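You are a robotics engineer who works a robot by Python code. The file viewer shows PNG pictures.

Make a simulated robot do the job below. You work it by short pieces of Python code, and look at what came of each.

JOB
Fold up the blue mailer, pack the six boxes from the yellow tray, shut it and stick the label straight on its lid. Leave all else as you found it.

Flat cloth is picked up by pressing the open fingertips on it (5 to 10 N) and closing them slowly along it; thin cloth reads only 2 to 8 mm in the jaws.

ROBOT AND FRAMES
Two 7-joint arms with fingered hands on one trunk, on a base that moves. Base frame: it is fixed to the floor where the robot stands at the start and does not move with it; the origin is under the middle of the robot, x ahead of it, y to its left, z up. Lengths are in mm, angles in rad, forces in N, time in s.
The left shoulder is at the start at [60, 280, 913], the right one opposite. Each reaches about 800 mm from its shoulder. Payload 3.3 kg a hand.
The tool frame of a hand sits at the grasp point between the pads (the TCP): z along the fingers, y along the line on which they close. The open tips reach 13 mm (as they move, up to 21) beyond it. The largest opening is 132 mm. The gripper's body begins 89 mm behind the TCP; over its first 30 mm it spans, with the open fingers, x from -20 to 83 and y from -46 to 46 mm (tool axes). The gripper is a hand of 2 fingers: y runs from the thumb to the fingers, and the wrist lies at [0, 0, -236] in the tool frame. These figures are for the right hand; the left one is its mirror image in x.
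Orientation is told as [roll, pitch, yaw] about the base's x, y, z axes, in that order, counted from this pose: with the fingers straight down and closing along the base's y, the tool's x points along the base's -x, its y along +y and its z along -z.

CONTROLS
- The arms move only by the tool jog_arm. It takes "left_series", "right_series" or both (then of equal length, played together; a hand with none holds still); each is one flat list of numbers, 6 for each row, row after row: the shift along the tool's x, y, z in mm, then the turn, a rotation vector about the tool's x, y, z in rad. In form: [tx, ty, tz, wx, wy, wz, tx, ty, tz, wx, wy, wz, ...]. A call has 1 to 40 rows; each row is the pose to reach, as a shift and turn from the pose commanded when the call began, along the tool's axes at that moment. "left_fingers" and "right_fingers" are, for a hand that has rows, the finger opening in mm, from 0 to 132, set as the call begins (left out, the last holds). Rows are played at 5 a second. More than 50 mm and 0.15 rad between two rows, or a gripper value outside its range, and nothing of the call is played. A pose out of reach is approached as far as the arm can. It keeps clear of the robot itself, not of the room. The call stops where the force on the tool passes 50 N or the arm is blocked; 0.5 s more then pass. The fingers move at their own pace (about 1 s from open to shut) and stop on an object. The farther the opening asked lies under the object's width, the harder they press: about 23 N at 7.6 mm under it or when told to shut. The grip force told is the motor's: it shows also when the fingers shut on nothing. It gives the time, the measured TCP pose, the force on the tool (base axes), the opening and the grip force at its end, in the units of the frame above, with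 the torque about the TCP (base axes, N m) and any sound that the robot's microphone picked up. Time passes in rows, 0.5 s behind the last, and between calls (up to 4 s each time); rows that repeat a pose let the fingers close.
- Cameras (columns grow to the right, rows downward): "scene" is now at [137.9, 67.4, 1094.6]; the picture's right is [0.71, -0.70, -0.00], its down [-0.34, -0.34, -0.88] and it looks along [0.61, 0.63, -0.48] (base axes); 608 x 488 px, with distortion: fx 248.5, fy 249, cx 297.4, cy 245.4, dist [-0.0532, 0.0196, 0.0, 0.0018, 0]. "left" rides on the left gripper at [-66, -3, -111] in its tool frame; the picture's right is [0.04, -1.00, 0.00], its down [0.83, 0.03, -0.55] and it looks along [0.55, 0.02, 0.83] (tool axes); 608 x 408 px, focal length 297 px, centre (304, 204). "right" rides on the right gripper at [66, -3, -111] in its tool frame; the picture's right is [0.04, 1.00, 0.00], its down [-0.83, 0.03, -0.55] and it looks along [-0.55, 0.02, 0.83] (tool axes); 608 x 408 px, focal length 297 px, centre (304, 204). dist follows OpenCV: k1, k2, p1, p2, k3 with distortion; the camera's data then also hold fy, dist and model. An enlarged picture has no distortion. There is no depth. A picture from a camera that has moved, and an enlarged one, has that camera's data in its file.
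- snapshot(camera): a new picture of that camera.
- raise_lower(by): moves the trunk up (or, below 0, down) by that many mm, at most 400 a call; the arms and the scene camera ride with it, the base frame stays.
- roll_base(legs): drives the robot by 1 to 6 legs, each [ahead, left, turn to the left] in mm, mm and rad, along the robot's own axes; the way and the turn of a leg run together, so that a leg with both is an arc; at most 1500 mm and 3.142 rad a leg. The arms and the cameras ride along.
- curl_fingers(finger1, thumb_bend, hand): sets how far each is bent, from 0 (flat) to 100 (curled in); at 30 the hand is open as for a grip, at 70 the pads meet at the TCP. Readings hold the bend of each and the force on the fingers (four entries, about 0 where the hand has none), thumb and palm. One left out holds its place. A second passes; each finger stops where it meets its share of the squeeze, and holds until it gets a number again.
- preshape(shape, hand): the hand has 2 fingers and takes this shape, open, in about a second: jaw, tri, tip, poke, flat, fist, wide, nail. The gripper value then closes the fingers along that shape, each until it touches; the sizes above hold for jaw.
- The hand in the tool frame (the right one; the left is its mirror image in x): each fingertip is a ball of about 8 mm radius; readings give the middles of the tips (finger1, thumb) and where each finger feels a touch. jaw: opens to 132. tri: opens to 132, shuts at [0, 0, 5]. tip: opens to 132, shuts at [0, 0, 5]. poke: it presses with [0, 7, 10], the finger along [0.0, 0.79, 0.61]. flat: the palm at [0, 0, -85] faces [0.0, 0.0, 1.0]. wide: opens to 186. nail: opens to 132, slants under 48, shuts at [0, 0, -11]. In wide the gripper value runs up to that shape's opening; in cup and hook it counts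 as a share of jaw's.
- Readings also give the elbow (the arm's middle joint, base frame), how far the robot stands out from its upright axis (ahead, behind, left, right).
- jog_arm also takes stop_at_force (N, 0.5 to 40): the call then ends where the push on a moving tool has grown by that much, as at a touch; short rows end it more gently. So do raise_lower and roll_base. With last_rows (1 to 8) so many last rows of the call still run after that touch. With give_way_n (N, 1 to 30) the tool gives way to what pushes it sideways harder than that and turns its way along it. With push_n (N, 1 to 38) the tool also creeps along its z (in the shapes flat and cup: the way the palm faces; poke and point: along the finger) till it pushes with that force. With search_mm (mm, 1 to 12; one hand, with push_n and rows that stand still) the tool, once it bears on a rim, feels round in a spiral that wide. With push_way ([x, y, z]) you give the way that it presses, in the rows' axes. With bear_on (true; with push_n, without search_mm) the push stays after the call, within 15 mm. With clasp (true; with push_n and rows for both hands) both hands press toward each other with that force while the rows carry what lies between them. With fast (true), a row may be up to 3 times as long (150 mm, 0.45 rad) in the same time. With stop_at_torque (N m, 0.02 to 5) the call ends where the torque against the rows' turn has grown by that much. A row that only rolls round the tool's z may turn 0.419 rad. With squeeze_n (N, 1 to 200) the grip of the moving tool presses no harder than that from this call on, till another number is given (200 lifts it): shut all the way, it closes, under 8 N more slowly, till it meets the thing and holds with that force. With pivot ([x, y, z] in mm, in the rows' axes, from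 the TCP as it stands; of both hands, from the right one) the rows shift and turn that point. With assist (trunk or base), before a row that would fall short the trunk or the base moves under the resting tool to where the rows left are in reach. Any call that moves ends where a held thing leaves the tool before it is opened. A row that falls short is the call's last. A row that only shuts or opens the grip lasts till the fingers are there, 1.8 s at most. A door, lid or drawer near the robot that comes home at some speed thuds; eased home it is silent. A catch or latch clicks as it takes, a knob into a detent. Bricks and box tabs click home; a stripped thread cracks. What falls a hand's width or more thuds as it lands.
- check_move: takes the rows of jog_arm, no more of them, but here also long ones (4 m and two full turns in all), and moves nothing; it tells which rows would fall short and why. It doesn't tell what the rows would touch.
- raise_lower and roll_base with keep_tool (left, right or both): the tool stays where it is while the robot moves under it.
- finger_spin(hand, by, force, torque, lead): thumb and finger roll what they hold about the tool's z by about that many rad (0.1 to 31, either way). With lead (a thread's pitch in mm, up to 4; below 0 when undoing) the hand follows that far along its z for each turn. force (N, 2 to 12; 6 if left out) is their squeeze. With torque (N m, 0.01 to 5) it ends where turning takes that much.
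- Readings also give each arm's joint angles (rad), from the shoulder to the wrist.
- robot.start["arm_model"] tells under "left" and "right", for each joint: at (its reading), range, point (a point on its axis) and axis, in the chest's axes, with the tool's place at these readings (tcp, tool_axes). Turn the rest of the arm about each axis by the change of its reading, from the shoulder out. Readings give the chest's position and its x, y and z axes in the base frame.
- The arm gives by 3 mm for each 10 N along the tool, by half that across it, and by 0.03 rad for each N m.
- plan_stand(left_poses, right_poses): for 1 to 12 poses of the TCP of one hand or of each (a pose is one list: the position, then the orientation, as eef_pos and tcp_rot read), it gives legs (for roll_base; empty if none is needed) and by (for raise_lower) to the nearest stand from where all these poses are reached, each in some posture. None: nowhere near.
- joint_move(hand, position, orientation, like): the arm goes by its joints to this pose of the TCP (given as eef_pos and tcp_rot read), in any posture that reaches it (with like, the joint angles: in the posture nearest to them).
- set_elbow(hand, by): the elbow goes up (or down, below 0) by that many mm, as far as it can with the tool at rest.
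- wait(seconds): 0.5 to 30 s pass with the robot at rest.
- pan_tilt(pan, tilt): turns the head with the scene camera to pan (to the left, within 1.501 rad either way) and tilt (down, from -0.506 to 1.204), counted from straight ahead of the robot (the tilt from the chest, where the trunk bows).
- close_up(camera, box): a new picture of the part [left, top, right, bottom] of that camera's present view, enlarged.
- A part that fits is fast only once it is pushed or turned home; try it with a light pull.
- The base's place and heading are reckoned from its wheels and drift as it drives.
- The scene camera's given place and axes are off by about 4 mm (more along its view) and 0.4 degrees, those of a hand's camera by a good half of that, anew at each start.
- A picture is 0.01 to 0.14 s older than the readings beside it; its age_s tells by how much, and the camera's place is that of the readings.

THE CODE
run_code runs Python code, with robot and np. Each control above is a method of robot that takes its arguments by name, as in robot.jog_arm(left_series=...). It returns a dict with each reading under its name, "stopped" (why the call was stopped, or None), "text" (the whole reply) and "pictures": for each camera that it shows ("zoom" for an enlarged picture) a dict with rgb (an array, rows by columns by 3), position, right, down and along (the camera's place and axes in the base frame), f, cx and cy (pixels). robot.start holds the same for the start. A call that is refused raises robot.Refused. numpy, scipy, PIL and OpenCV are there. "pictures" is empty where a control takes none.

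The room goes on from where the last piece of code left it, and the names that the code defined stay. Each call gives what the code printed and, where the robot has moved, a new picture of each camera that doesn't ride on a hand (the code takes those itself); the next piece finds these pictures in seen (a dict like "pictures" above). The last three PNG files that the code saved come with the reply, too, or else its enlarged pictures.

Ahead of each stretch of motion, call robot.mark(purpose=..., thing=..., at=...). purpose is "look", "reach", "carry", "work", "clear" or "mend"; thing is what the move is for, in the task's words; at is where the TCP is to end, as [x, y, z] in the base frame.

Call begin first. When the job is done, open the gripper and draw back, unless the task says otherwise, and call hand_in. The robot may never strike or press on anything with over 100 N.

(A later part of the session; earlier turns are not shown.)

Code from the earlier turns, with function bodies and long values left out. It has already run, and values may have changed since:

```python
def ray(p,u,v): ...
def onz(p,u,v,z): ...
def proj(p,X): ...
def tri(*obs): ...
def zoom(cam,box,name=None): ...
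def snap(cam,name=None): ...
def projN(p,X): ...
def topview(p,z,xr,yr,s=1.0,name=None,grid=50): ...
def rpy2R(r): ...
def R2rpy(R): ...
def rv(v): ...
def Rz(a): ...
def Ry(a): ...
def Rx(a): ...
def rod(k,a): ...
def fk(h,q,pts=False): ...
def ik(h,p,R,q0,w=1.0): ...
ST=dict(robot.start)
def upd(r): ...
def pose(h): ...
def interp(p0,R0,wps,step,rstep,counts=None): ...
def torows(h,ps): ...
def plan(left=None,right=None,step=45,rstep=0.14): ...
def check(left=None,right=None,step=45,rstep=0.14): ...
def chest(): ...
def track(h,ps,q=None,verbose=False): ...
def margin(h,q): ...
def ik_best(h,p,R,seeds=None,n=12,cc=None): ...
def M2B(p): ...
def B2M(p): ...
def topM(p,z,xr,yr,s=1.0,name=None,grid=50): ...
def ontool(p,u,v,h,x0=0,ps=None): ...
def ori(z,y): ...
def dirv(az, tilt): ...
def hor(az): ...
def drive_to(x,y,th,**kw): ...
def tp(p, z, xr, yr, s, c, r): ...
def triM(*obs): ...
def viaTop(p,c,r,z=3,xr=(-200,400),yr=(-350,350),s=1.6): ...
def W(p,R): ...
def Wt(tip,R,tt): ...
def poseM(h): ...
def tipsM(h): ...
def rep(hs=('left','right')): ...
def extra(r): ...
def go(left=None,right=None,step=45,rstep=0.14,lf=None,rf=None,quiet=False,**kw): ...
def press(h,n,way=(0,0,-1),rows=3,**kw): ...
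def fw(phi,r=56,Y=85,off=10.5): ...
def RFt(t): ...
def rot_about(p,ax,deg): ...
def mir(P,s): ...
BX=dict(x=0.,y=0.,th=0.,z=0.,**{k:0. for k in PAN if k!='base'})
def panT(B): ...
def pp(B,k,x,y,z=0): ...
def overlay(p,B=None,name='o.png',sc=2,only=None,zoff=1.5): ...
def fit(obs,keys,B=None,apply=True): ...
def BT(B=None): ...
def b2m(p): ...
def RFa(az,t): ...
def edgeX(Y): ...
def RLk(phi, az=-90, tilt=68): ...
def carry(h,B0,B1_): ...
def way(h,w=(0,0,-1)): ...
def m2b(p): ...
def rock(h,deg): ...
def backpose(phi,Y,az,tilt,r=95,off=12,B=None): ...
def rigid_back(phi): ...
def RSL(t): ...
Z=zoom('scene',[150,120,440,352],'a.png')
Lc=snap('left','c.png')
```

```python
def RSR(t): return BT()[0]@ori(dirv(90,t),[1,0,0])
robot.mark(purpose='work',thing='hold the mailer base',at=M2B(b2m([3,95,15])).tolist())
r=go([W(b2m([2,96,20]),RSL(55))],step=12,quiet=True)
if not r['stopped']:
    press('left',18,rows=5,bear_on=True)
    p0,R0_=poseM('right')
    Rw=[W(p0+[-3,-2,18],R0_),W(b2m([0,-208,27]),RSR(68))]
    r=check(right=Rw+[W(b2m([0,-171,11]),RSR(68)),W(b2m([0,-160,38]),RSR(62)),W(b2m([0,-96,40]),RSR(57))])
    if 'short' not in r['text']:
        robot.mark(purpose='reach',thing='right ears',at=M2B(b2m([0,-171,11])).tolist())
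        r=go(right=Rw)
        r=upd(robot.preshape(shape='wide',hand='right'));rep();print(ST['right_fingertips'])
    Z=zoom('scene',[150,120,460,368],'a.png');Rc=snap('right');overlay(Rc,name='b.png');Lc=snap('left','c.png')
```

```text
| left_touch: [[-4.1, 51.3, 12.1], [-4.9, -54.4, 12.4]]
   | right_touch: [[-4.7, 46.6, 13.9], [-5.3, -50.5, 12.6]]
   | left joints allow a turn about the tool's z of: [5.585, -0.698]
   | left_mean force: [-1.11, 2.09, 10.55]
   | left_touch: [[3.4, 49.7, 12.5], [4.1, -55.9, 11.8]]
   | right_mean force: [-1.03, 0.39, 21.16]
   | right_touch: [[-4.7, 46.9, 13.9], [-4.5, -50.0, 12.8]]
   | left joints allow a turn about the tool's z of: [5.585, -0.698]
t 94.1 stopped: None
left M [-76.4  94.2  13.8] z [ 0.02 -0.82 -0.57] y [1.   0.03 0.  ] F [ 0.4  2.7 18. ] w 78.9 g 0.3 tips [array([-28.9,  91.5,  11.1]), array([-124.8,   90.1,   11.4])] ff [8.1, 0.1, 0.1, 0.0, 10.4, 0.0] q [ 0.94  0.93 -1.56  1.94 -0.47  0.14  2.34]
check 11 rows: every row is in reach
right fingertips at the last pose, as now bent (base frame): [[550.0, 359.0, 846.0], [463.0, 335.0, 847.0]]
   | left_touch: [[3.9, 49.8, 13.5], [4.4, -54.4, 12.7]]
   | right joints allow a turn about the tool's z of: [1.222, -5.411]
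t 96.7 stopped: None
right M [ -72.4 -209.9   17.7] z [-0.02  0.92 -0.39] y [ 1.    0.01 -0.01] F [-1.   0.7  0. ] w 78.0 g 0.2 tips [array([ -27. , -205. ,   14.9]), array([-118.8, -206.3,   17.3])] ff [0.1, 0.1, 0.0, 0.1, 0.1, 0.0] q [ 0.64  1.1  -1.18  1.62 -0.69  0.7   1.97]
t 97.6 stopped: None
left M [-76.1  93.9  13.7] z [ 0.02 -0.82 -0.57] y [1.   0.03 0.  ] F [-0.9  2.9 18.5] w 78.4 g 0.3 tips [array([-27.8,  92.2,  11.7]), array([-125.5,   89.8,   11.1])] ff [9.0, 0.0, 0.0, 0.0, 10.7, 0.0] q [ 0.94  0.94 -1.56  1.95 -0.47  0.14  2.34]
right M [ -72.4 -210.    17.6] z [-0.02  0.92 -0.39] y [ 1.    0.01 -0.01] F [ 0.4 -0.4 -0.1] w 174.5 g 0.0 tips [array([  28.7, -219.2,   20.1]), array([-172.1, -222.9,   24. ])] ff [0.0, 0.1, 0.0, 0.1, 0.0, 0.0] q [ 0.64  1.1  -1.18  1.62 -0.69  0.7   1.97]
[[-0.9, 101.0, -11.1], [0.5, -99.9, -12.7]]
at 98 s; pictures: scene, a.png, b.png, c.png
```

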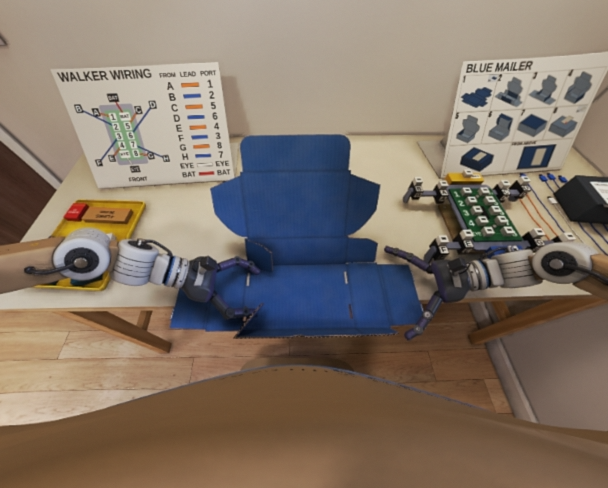

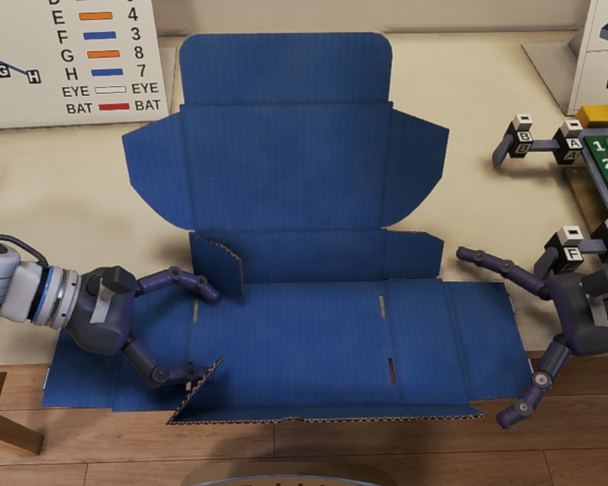

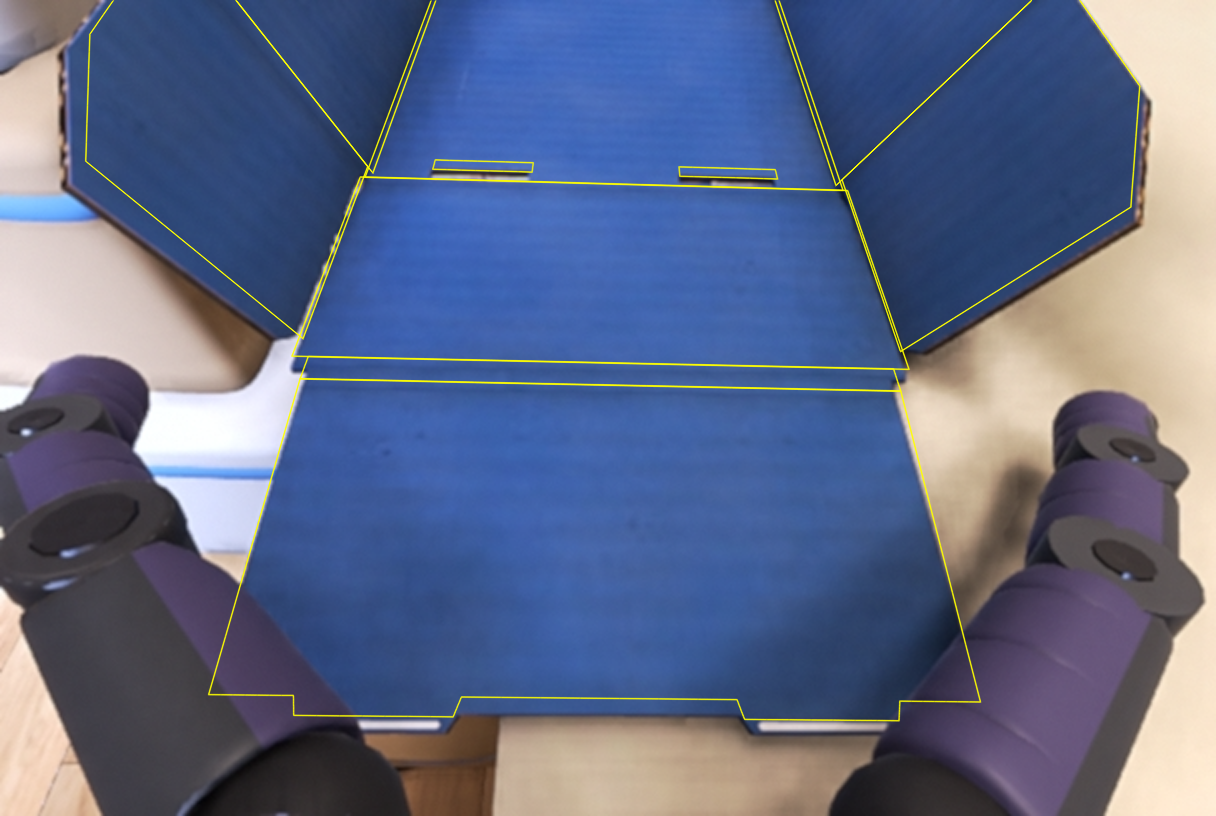

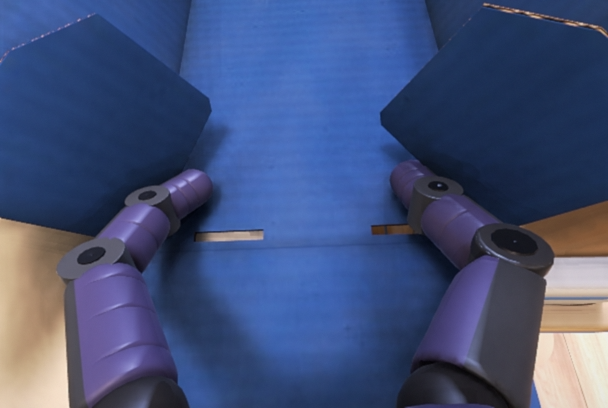

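```python
def hold_rows(h,n,**kw):
    r=upd(robot.jog_arm(**{h+'_series':[0]*6*n},**kw));extra(r);return r
r=go(right=[W(b2m([-1,-174,11]),RSR(68))],step=20)
if not r['stopped'] and abs(ST['right_force'][1])<5:
    robot.mark(purpose='work',thing='fold the right ears in',at=M2B(b2m([-1,-98,40])).tolist())
    r=go(right=[W(b2m([-1,-174,14]),RSR(68)),W(b2m([-1,-172,24]),RSR(66)),W(b2m([-1,-167,33]),RSR(63)),W(b2m([-1,-162,37]),RSR(61))],step=3.2,rf=82)
    print(ST['right_fingertips'],ST['right_bend'])
    Z=zoom('scene',[150,120,460,368],'a.png');Rc=snap('right','b.png')
```

```text
| left_touch: [[3.5, 50.3, 14.2], [3.5, -55.0, 11.8]]
   | right joints allow a turn about the tool's z of: [1.222, -5.411]
t 98.6 stopped: None
right M [ -74.7 -176.7   11.6] z [-0.02  0.93 -0.37] y [1.   0.02 0.  ] F [-0.3  0.1  0.6] w 185.1 g 0.0 tips [array([  27.5, -185.8,   16.3]), array([-174.7, -193. ,   17.2])] ff [0.0, 0.0, 0.0, 0.0, 0.0, 0.0] q [ 0.61  1.03 -1.17  1.65 -0.65  0.64  1.99]
   | left_touch: [[4.8, 50.6, 12.1], [4.5, -54.9, 11.8]]
   | right joints allow a turn about the tool's z of: [0.873, -5.236]
   | stopped in row 11 (right hand): the held thing left the tool; the commanded pose is now the measured one
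t 101.1 stopped: stopped in row 11 (right hand): the held thing left the tool; the commanded pose is now the measured one
right M [ -76.3 -171.    31.5] z [-0.02  0.89 -0.45] y [ 1.    0.02 -0.01] F [-0.1  0.4  0.2] w 80.1 g 0.0 tips [array([ -27.8, -165.3,   28. ]), array([-125.3, -167.6,   29.8])] ff [0.0, 0.0, 0.0, 0.0, 0.0, 0.1] q [ 0.64  1.08 -1.13  1.81 -0.7   0.49  2.11]
[[-0.7, 48.7, 5.6], [0.2, -48.9, 4.9]] [46.0, 46.0]
at 101 s; pictures: scene, a.png, b.png
```

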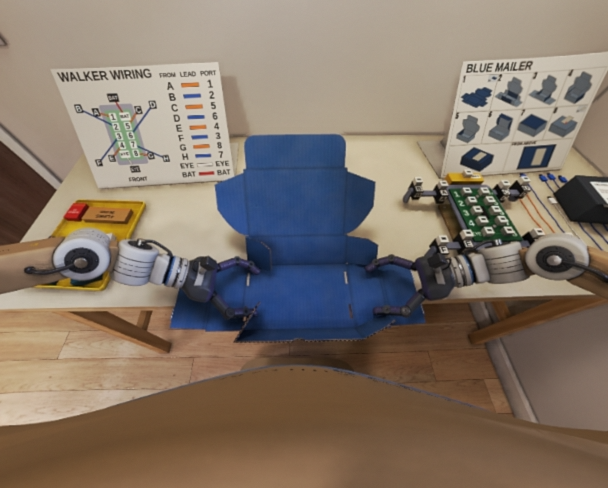

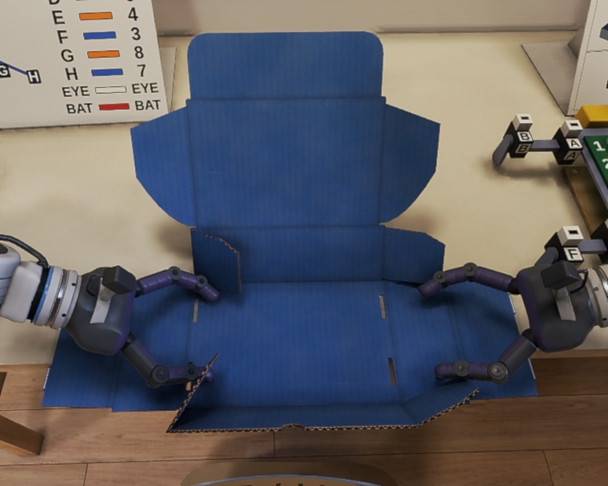

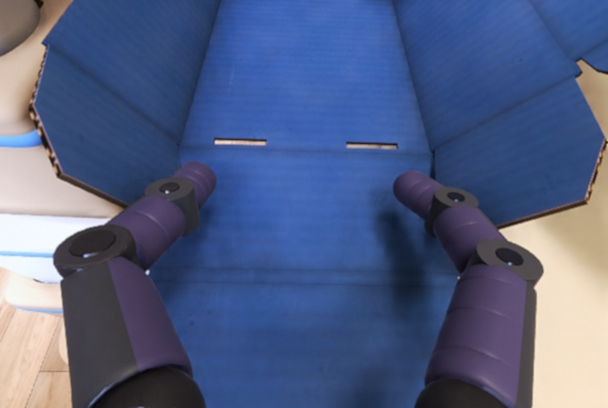

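```python
BX.update(front=55,back=55,feR=25,beR=20)
fit([(Z,'inL',(-70,270.3,1.5),(42,406)),(Z,'inR',(-70,-270.3,1.5),(538,396)),(Z,'base',(24,-113.5,1.5),(383,319)),(Z,'base',(-24,-113.5,1.5),(391,358)),(Z,'base',(24,113.5,1.5),(195,322)),
(Z,'wingR',(267,-172.5,0),(440,124)),(Z,'beR',(131,-188.8,0),(445,245)),(Z,'lid',(296,109.4,0),(186,100)),(Z,'lid',(296,-109.4,0),(386,97)),(Z,'back',(148,-117.5,0),(385,223)),
(Z,'front',(-149,117.5,0),(166,432)),(Z,'front',(-149,-117.5,0),(419,426)),(Z,'feR',(-132,-188.8,0),(478,390)),(Rc,'feR',(-132,-188.8,0),(60,174)),(Rc,'beR',(131,-188.8,0),(587,201))],['x','y','th','front','back','lid','feR','beR'])
Rb,tb=BT();overlay(Rc,name='b.png')
for k,sx in (('feR',-1),('beR',1)):
    print(k,[m2b(pp(BX,k,sx*u,-188.8)).round(1) for u in (79,105,131)])
```

```text
{'x': -78.1, 'y': -2.4, 'th': 1.5, 'front': 60.3, 'back': 52.1, 'lid': 0.9, 'feR': 22.2, 'beR': 18.2} res mm [ 0.4 -0.8 -0.2 -1.2  1.6 -0.7 -1.5 -1.  -0.2  0.  -0.1  0.9  0.4 -0.5  0.7  1.6 -0.6  1.9  0.1  3.9  0.5 -0.3 -0.8  0.2  1.8  1.   1.2 -1.6  1.9
 -1.5]
feR [array([ -54.4, -183.5,   17.1]), array([ -67.3, -183.5,   39.7]), array([ -80.2, -183.5,   62.3])]
beR [array([  60.5, -185.2,   17.2]), array([  76.4, -185.2,   37.8]), array([  92.4, -185.2,   58.3])]
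at 101 s; pictures: b.png
```

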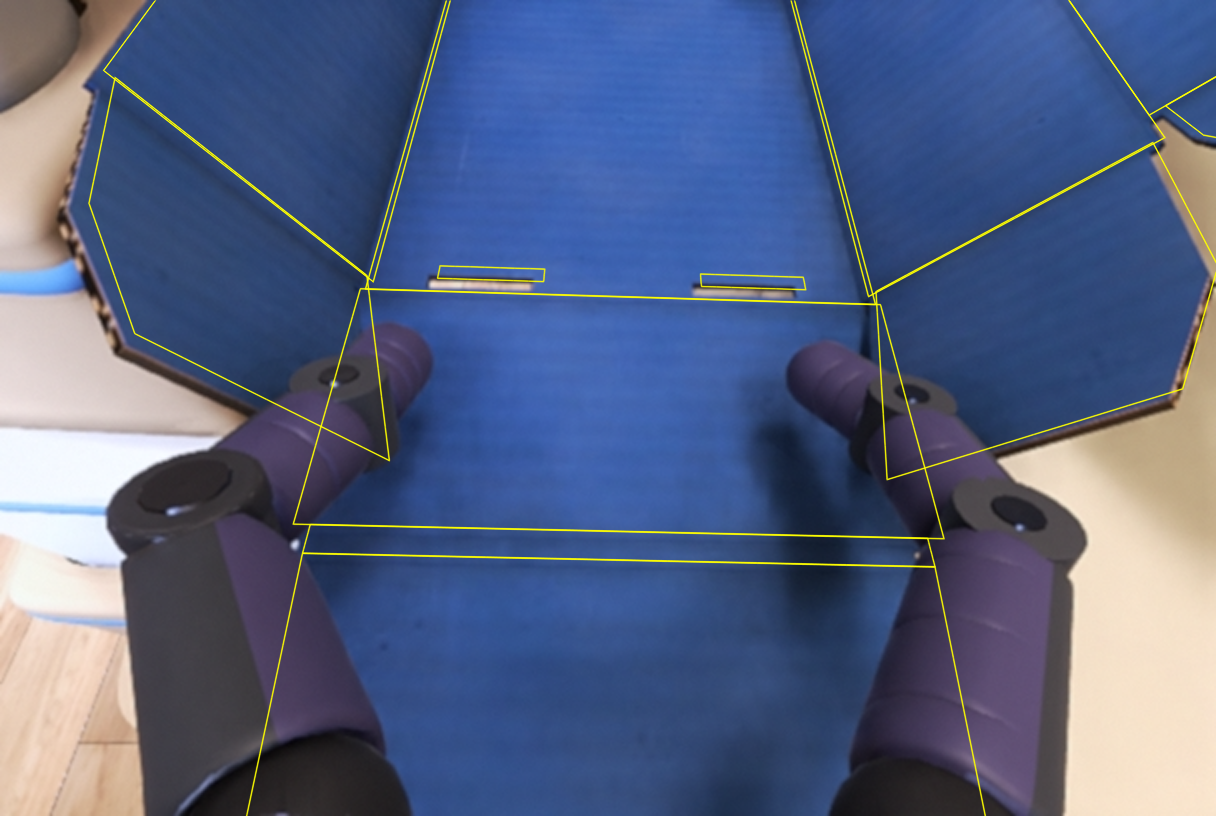

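```python
robot.mark(purpose='mend',thing='right ears',at=M2B(b2m([3,-163,37])).tolist())
r=go(right=[W(b2m([3,-205,40]),RSR(66))],step=35,quiet=True)
r=go(right=[W(b2m([3,-204,38]),RSR(67)),W(b2m([3,-202,37]),RSR(68)),W(b2m([3,-198,36]),RSR(68)),W(b2m([3,-186,36]),RSR(68)),W(b2m([3,-174,35]),RSR(68)),W(b2m([3,-163,35]),RSR(68))],rf=186)
Rc=snap('right','c.png')
if not r['stopped'] and abs(ST['right_force'][1])<4:
    robot.mark(purpose='work',thing='fold the right ears in',at=M2B(b2m([1,-98,42])).tolist())
    r=go(right=[W(b2m([3,-162,39]),RSR(67)),W(b2m([2,-159,42]),RSR(65)),W(b2m([1,-155,44]),RSR(62))],step=1.6,rf=82)
    print(ST['right_fingertips'],ST['right_bend'])
    Z=zoom('scene',[150,120,460,368],'a.png');Rc=snap('right','b.png')
```

```text
| left_touch: [[4.6, 50.1, 12.1], [4.1, -55.7, 10.8]]
   | right joints allow a turn about the tool's z of: [1.047, -5.236]
   | left_touch: [[3.5, 50.3, 11.8], [4.4, -55.0, 11.6]]
   | right joints allow a turn about the tool's z of: [1.047, -5.236]
t 103.6 stopped: None
right M [ -69.7 -164.2   33.5] z [-0.02  0.93 -0.38] y [1.   0.02 0.  ] F [ 0.4  0.1 -0.3] w 185.9 g 0.0 tips [array([  32.8, -172.4,   38.6]), array([-170.2, -180.5,   38.7])] ff [0.1, 0.1, 0.0, 0.0, 0.1, 0.1] q [ 0.62  1.03 -1.11  1.73 -0.68  0.58  2.06]
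   | left_touch: [[4.1, 50.4, 11.5], [4.7, -54.3, 12.0]]
   | right_touch: [[6.7, 44.7, 3.6], [5.5, -48.5, 12.9]]
   | right joints allow a turn about the tool's z of: [0.873, -5.236]
t 106.1 stopped: None
right M [ -74.4 -158.7   45.4] z [-0.03  0.88 -0.47] y [ 1.    0.03 -0.  ] F [-0.8 -0.5 -0.8] w 67.0 g 1.6 tips [array([ -34.5, -152.6,   42.8]), array([-118.1, -155.4,   43.6])] ff [0.9, 0.1, 0.0, 0.1, 0.9, 0.1] q [ 0.66  1.06 -1.09  1.87 -0.73  0.43  2.15]
[[0.1, 40.1, 5.5], [0.5, -43.6, 4.9]] [51.0, 49.0]
at 107 s; pictures: scene, c.png, a.png, b.png
```

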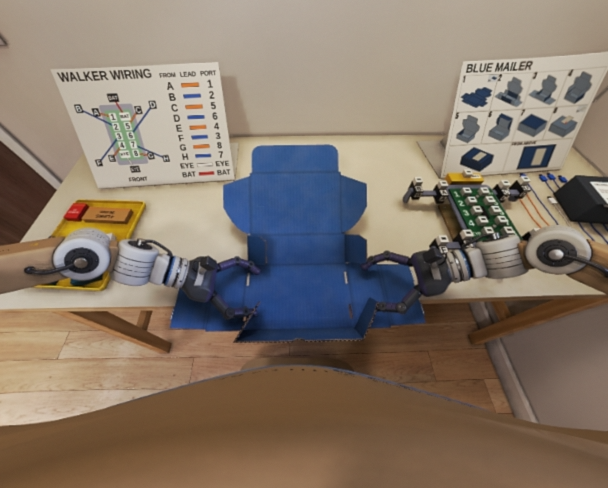

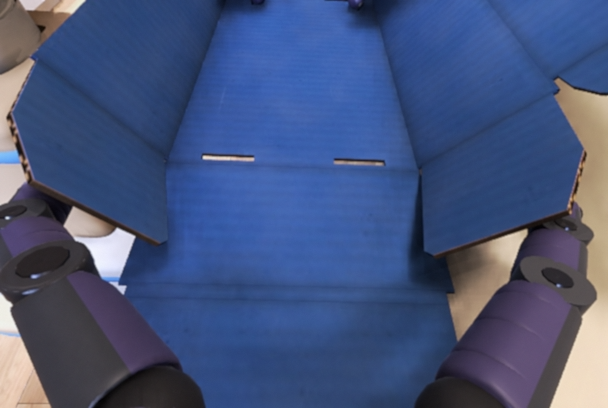

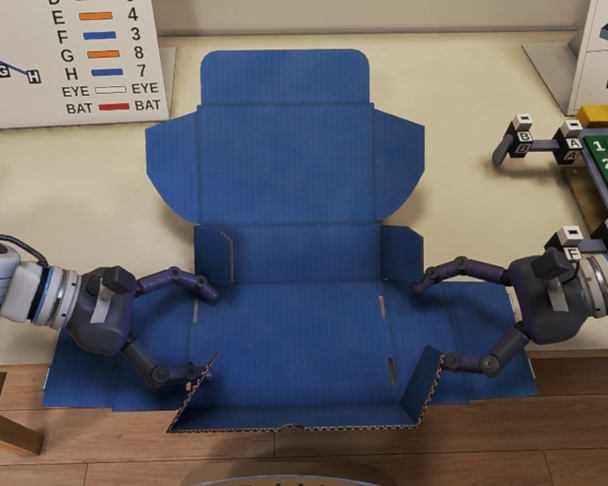

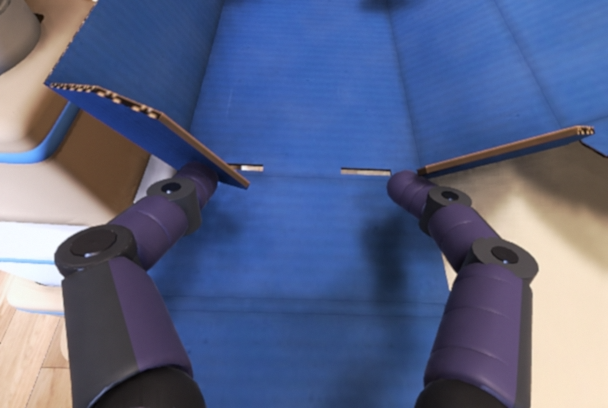

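```python
BX.update(front=60,back=42,feR=60,beR=60)
fit([(Z,'inL',(-70,270.3,1.5),(42,406)),(Z,'inR',(-70,-270.3,1.5),(538,396)),(Z,'base',(24,-113.5,1.5),(383,319)),(Z,'base',(-24,-113.5,1.5),(391,358)),(Z,'base',(24,113.5,1.5),(195,322)),
(Z,'wingR',(267,-172.5,0),(425,126)),(Z,'beR',(131,-188.8,0),(423,236)),(Z,'lid',(296,109.4,0),(197,106)),(Z,'lid',(296,-109.4,0),(373,103)),(Z,'back',(148,-117.5,0),(381,224)),
(Z,'front',(-149,117.5,0),(166,432)),(Z,'front',(-149,-117.5,0),(418,426)),(Z,'feR',(-132,-188.8,0),(444,354)),(Rc,'feR',(-132,-188.8,0),(162,116)),(Rc,'feR',(-79,-188.8,0),(248,185)),(Rc,'beR',(131,-188.8,0),(575,132)),(Rc,'beR',(79,-188.8,0),(420,171))],['x','y','th','front','back','lid','feR','beR'])
Rb,tb=BT();overlay(Rc,name='b.png');overlay(Z)
for k,sx in (('feR',-1),('beR',1)):
    print(k,[m2b(pp(BX,k,sx*u,-188.8)).round(1) for u in (79,105,131)],[m2b(pp(BX,k,sx*u,-160)).round(1) for u in (79,105,131)])
print([m2b(t).round(1) for t in tipsM('right')])
```

```text
{'x': -78.8, 'y': -2.0, 'th': 1.5, 'front': 60.3, 'back': 33.3, 'lid': 4.7, 'feR': 60.9, 'beR': 59.6} res mm [-0.3 -0.2 -0.5 -0.6  1.1 -0.2 -2.  -0.4 -0.8  0.6  0.4  1.6  0.9  0.9 -0.9  0.6  1.7  1.2 -0.3  0.2 -0.2  0.3 -0.3  0.8  2.1  1.5  0.5 -1.4  4.4
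  1.2  1.7 -1.3 -0.8  0.4]
feR [array([ -23.6, -152.1,   34.7]), array([ -36.5, -152.1,   57.2]), array([ -49.4, -152.1,   79.8])] [array([ -45.5, -138.2,   22.2]), array([ -58.4, -138.2,   44.8]), array([ -71.3, -138.2,   67.3])]
beR [array([  44.9, -153.6,   54.4]), array([  66.6, -153.6,   68.7]), array([  88.3, -153.6,   82.9])] [array([  58.5, -139. ,   33.6]), array([  80.2, -139. ,   47.9]), array([ 102. , -139. ,   62.1])]
[array([  40.3, -151.7,   42.8]), array([ -43.4, -152.3,   43.6])]
at 107 s; pictures: b.png, o.png
```

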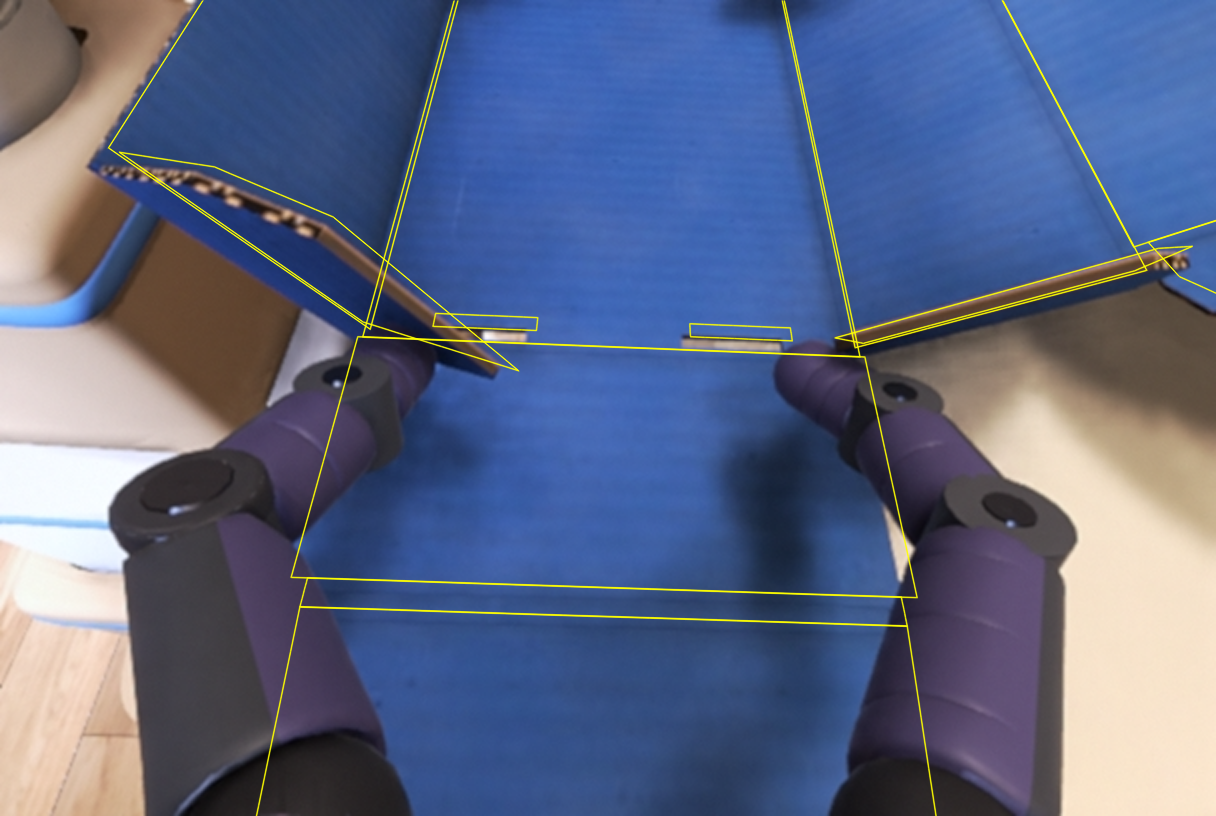

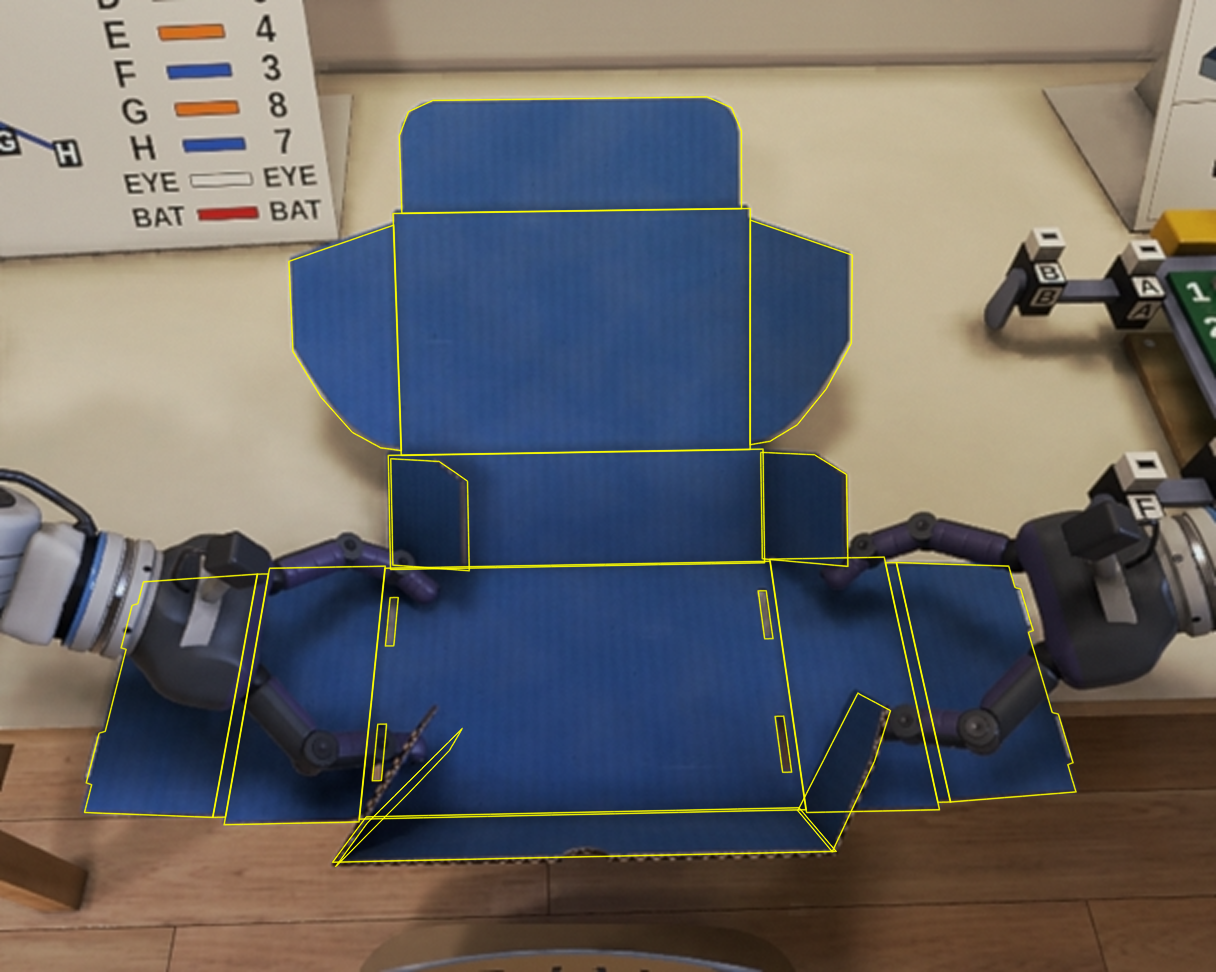

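```python
Lc=snap('left','a.png');zoom('scene',[215,215,295,345],'b.png');rep()
```

```text
t 106.1 stopped: None
left M [-76.1  93.8  13.7] z [ 0.02 -0.82 -0.57] y [1.   0.03 0.  ] F [-0.7  3.4 18.7] w 78.4 g 1.1 tips [array([-27.6,  91.8,  11.4]), array([-125.5,   89.7,   11.1])] ff [8.9, 0.0, 0.0, 0.0, 10.8, 0.0] q [ 0.94  0.94 -1.56  1.95 -0.47  0.14  2.34]
right M [ -74.4 -158.7   45.4] z [-0.03  0.88 -0.47] y [ 1.    0.03 -0.  ] F [-0.8 -0.5 -0.8] w 67.0 g 1.6 tips [array([ -34.5, -152.6,   42.8]), array([-118.1, -155.4,   43.6])] ff [0.9, 0.1, 0.0, 0.1, 0.9, 0.1] q [ 0.66  1.06 -1.09  1.87 -0.73  0.43  2.15]
at 107 s; pictures: a.png, b.png
```

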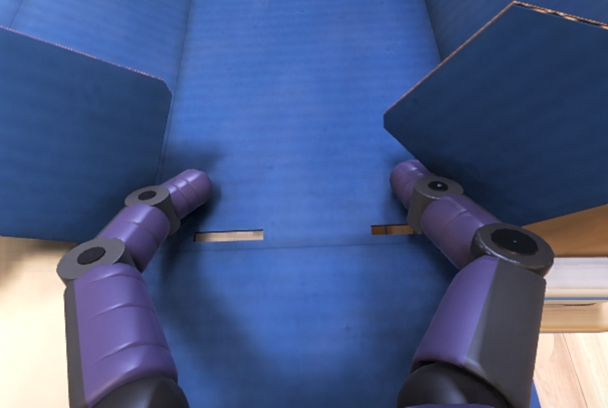

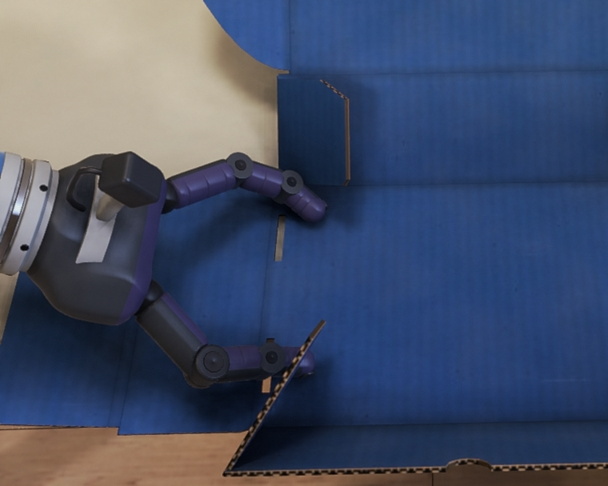

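```python
zl=zoom('scene',[215,215,295,345])
fit([(Lc,'beL',(79,188.8,0),(171,88)),(Lc,'feL',(-79,188.8,0),(384,120)),(Lc,'feL',(-132,188.8,0),(515,3)),(zl,'feL',(-132,188.8,0),(324,322)),(zl,'beL',(131,188.8,0),(348,98)),(zl,'beL',(79,188.8,0),(349,185))],['feL','beL'])
overlay(Lc,name='b.png')
```

```text
{'feL': 125.5, 'beL': 136.2} res mm [ 2.5  2.2 -0.7  2.3  2.4  1.5 -5.5 10.7  0.1  2.3  0.5  2.6]
at 107 s; pictures: b.png
```

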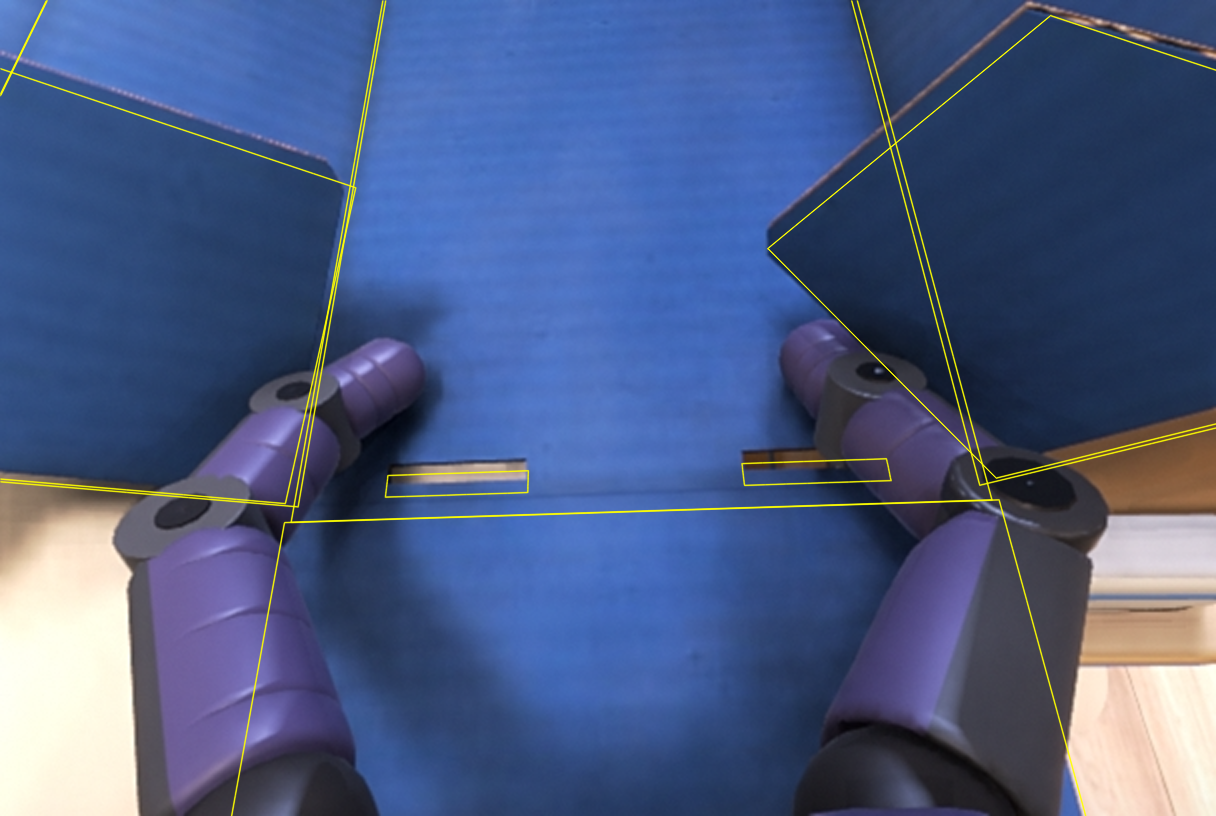

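```python
robot.mark(purpose='mend',thing='right ears',at=M2B(b2m([1,-170,42])).tolist())
r=go(right=[W(b2m([1,-166,40]),RSR(62)),W(b2m([1,-173,38]),RSR(62)),W(b2m([1,-171,42]),RSR(62))],step=6,rf=100)
Z=zoom('scene',[150,120,460,368],'a.png');Rc=snap('right','b.png')
```

```text
| left_touch: [[4.1, 51.5, 11.2], [3.9, -54.3, 11.3]]
   | right_touch: [[6.6, 55.8, 7.9], [4.9, -53.1, 9.1]]
   | right joints allow a turn about the tool's z of: [0.873, -5.236]
t 108.2 stopped: None
right M [ -72.8 -173.    39.8] z [-0.03  0.88 -0.47] y [ 1.    0.03 -0.  ] F [-0.5 -0.9  0.7] w 102.2 g 5.0 tips [array([ -14.1, -166.8,   37.4]), array([-131. , -170. ,   37.4])] ff [0.4, 0.1, 0.1, 0.0, 0.5, 0.0] q [ 0.66  1.08 -1.09  1.84 -0.75  0.46  2.13]
at 108 s; pictures: scene, a.png, b.png
```

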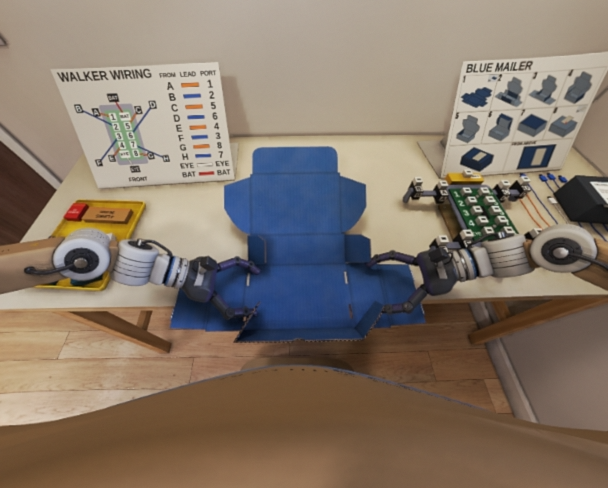

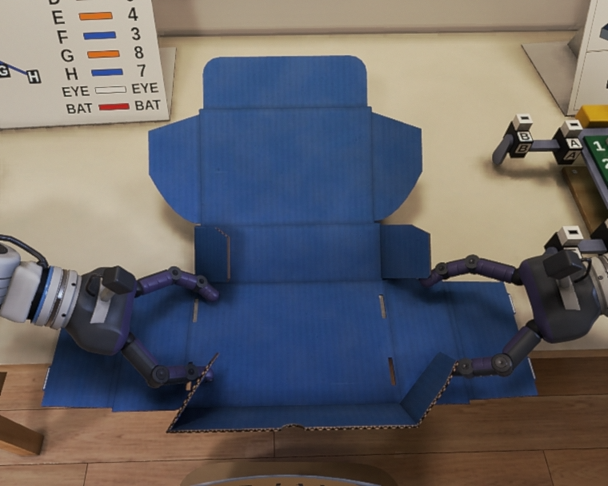

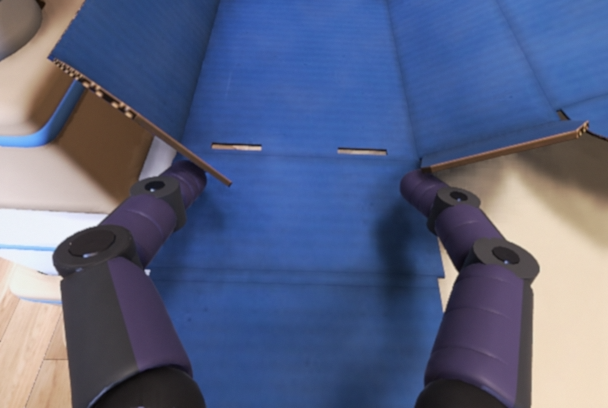

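```python
def unload(h,c=0.42):
    # after a press the commanded pose lies beyond the measured one: count the rows from there
    F=np.array(ST[h+'_force']); 
    if np.linalg.norm(F)>4: ST[h+'_eef_pos']=(np.array(ST[h+'_eef_pos'])-c*F).tolist()
unload('left')
robot.mark(purpose='mend',thing='hold the mailer base clear of the ears',at=M2B(b2m([8,15,16])).tolist())
Lw=[W(b2m([4,88,32]),RSL(42)),W(b2m([5,60,36]),RSL(28)),W(b2m([8,15,26]),RSL(22))]
r=check(Lw,step=20)
if 'short' not in r['text']:
    r=go([W(b2m([4,96,23]),RSL(52))],quiet=True)
    r=go(Lw,step=20,lf=24)
    if not r['stopped']: press('left',16,rows=5,bear_on=True)
    rep(('right',))
    Z=zoom('scene',[150,120,460,368],'a.png');Rc=snap('right','b.png');Lc=snap('left','c.png')
```

```text
check 7 rows: left hand would fall short: row 7 (row 7: joint 5, 7 at its end (1 is at the shoulder); short by 7.0 mm and 0.017 rad; another posture of the arm reaches the last pose; with assist the robot looks for a place from which the rows are in reach)
left fingertips at the last pose, as now bent (base frame): [[528.0, 466.0, 842.0], [435.0, 440.0, 842.0]]
at 108 s; pictures: scene
```

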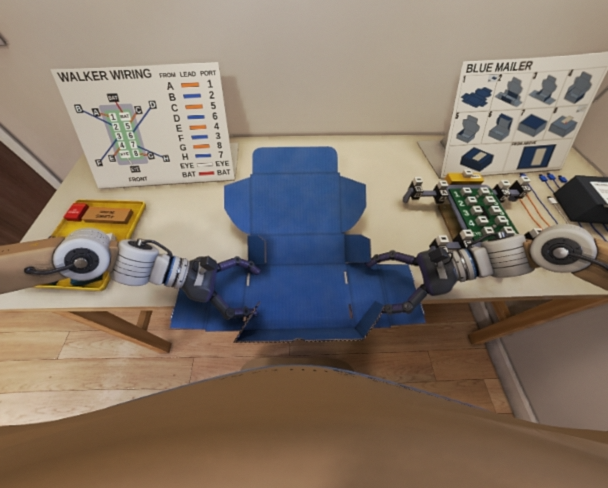

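```python
Lw=[W(b2m([4,88,32]),RSL(44)),W(b2m([5,58,36]),RSL(35)),W(b2m([8,10,25]),RSL(33))]
r=check(Lw,step=20)
if 'short' not in r['text']:
    r=go([W(b2m([4,96,23]),RSL(52))],quiet=True)
    r=go(Lw,step=20,lf=24)
    if not r['stopped']: press('left',16,rows=5,bear_on=True)
    rep(('right',))
    Z=zoom('scene',[150,120,460,368],'a.png');Rc=snap('right','b.png');Lc=snap('left','c.png')
```

```text
check 7 rows: every row is in reach
left fingertips at the last pose, as now bent (base frame): [[530.0, 461.0, 842.0], [437.0, 434.0, 842.0]]
   | left_touch: [[-3.1, 61.4, -2.5], [-1.9, -54.5, 3.2]]
   | right_touch: [[6.7, 55.3, 0.8], [5.3, -45.5, 9.1]]
   | left joints allow a turn about the tool's z of: [5.585, -0.524]
   | left joints allow a turn about the tool's z of: [5.76, -0.349]
   | stopped in row 3 (right hand): the held thing left the tool; the commanded pose is now the measured one
t 110.2 stopped: stopped in row 3 (right hand): the held thing left the tool; the commanded pose is now the measured one
left M [-76.1  83.4  30.8] z [ 0.02 -0.69 -0.73] y [1.   0.02 0.  ] F [-0.5 -0.1  0.4] w 20.0 g 23.0 tips [array([-72.6,  86. ,  33.1]), array([-82.9,  84.1,  31.6])] ff [0.1, 0.0, 0.0, 0.1, 0.3, 0.1] q [ 1.1   0.84 -1.53  2.09 -0.73 -0.1   2.6 ]
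t 110.2 stopped: stopped in row 3 (right hand): the held thing left the tool; the commanded pose is now the measured one
right M [ -72.4 -171.9   41.7] z [-0.03  0.88 -0.47] y [ 1.    0.03 -0.  ] F [ 0.7 -1.   0.1] w 98.4 g 0.1 tips [array([ -13.5, -164.8,   38.2]), array([-131.6, -169.2,   38.9])] ff [0.0, 0.0, 0.0, 0.1, 0.1, 0.0] q [ 0.66  1.09 -1.09  1.84 -0.74  0.46  2.13]
at 110 s; pictures: scene, a.png, b.png, c.png
```

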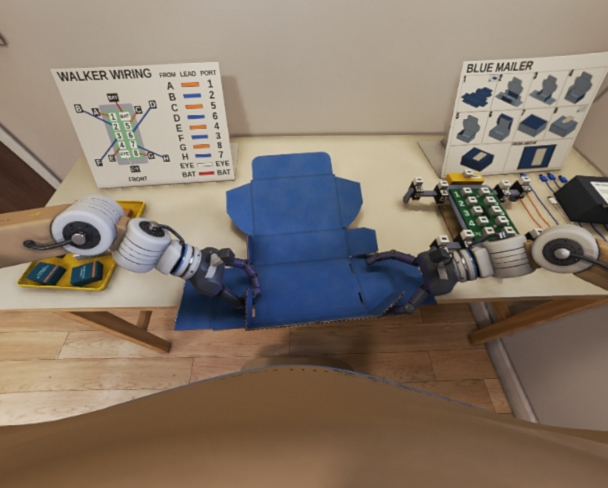

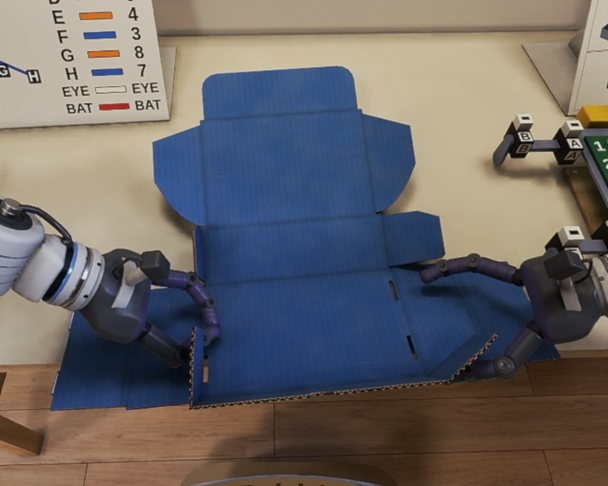

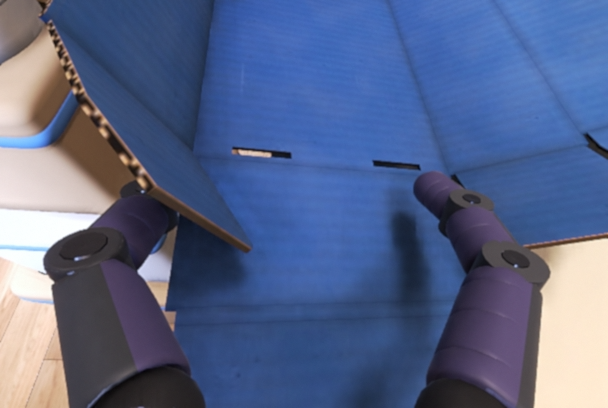

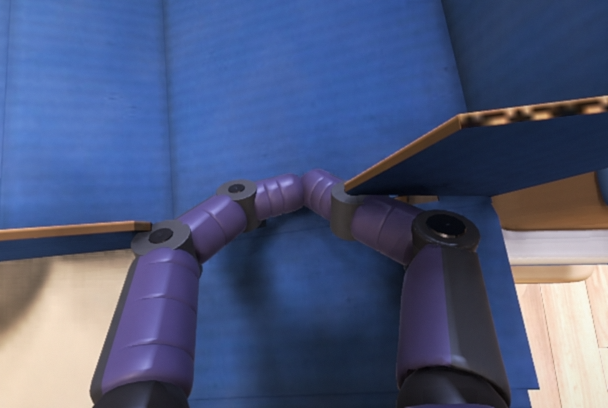

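```python
BX.update(x=-62,y=-17,th=8,front=62,back=28,feR=40,beR=20,feL=100,beL=100)
fit([(Z,'inL',(-70,270.3,1.5),(51,410)),(Z,'inR',(-70,-270.3,1.5),(560,357)),(Z,'base',(24,-113.5,1.5),(396,300)),(Z,'base',(-24,-113.5,1.5),(409,336)),(Z,'base',(-56,113.5,1.5),(205,382)),
(Z,'wingR',(267,-172.5,0),(411,126)),(Z,'beR',(131,-188.8,0),(440,217)),(Z,'lid',(296,109.4,0),(200,121)),(Z,'lid',(296,-109.4,0),(362,109)),(Z,'back',(148,-117.5,0),(382,212)),
(Z,'front',(-149,117.5,0),(190,407)),(Z,'front',(-149,-117.5,0),(447,380)),(Z,'feR',(-132,-188.8,0),(496,335)),(Z,'feL',(-132,188.8,0),(193,329)),(Lc,'feL',(-132,188.8,0),(462,118)),(Lc,'beL',(79,188.8,0),(148,226)),(Rc,'feR',(-79,-188.8,0),(249,248))],['x','y','th','front','back','lid','feR','beR','feL','beL'])
Rb,tb=BT();overlay(Z)
print([m2b(t).round(1) for t in tipsM('right')],[m2b(t).round(1) for t in tipsM('left')],[m2b([edgeX(Y),Y,0]).round(1) for Y in (-270,-120,0,120,270)])
zoom('scene',[380,215,480,325],'b.png');
```

```text
{'x': -62.3, 'y': -20.2, 'th': 6.1, 'front': 66.6, 'back': 27.1, 'lid': -10.0, 'feR': 32.6, 'beR': 6.1, 'feL': 95.8, 'beL': 91.0} res mm [ 13.9   1.3 -13.2   5.6  -1.2   0.2  -5.8   1.2   5.5   1.8  -2.   -1.9  -0.2  -0.4   3.5  -0.9  -0.8   0.3   1.3  -3.7   6.    8.4  -5.7  10.2
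  -8.8   8.7   9.    9.1 -13.7  11.9  -0.4   0.   10.5  10.2]
[array([  33.2, -149. ,   38.2]), array([ -84.7, -140.8,   38.9])] [array([  1.1, 106.7,  33.1]), array([ -9.3, 105.9,  31.6])] [array([ -53.7, -245.5,    0. ]), array([-43.2, -95.7,   0. ]), array([-34.8,  24. ,   0. ]), array([-26.4, 143.8,   0. ]), array([-15.9, 293.6,   0. ])]
at 110 s; pictures: o.png, b.png
```

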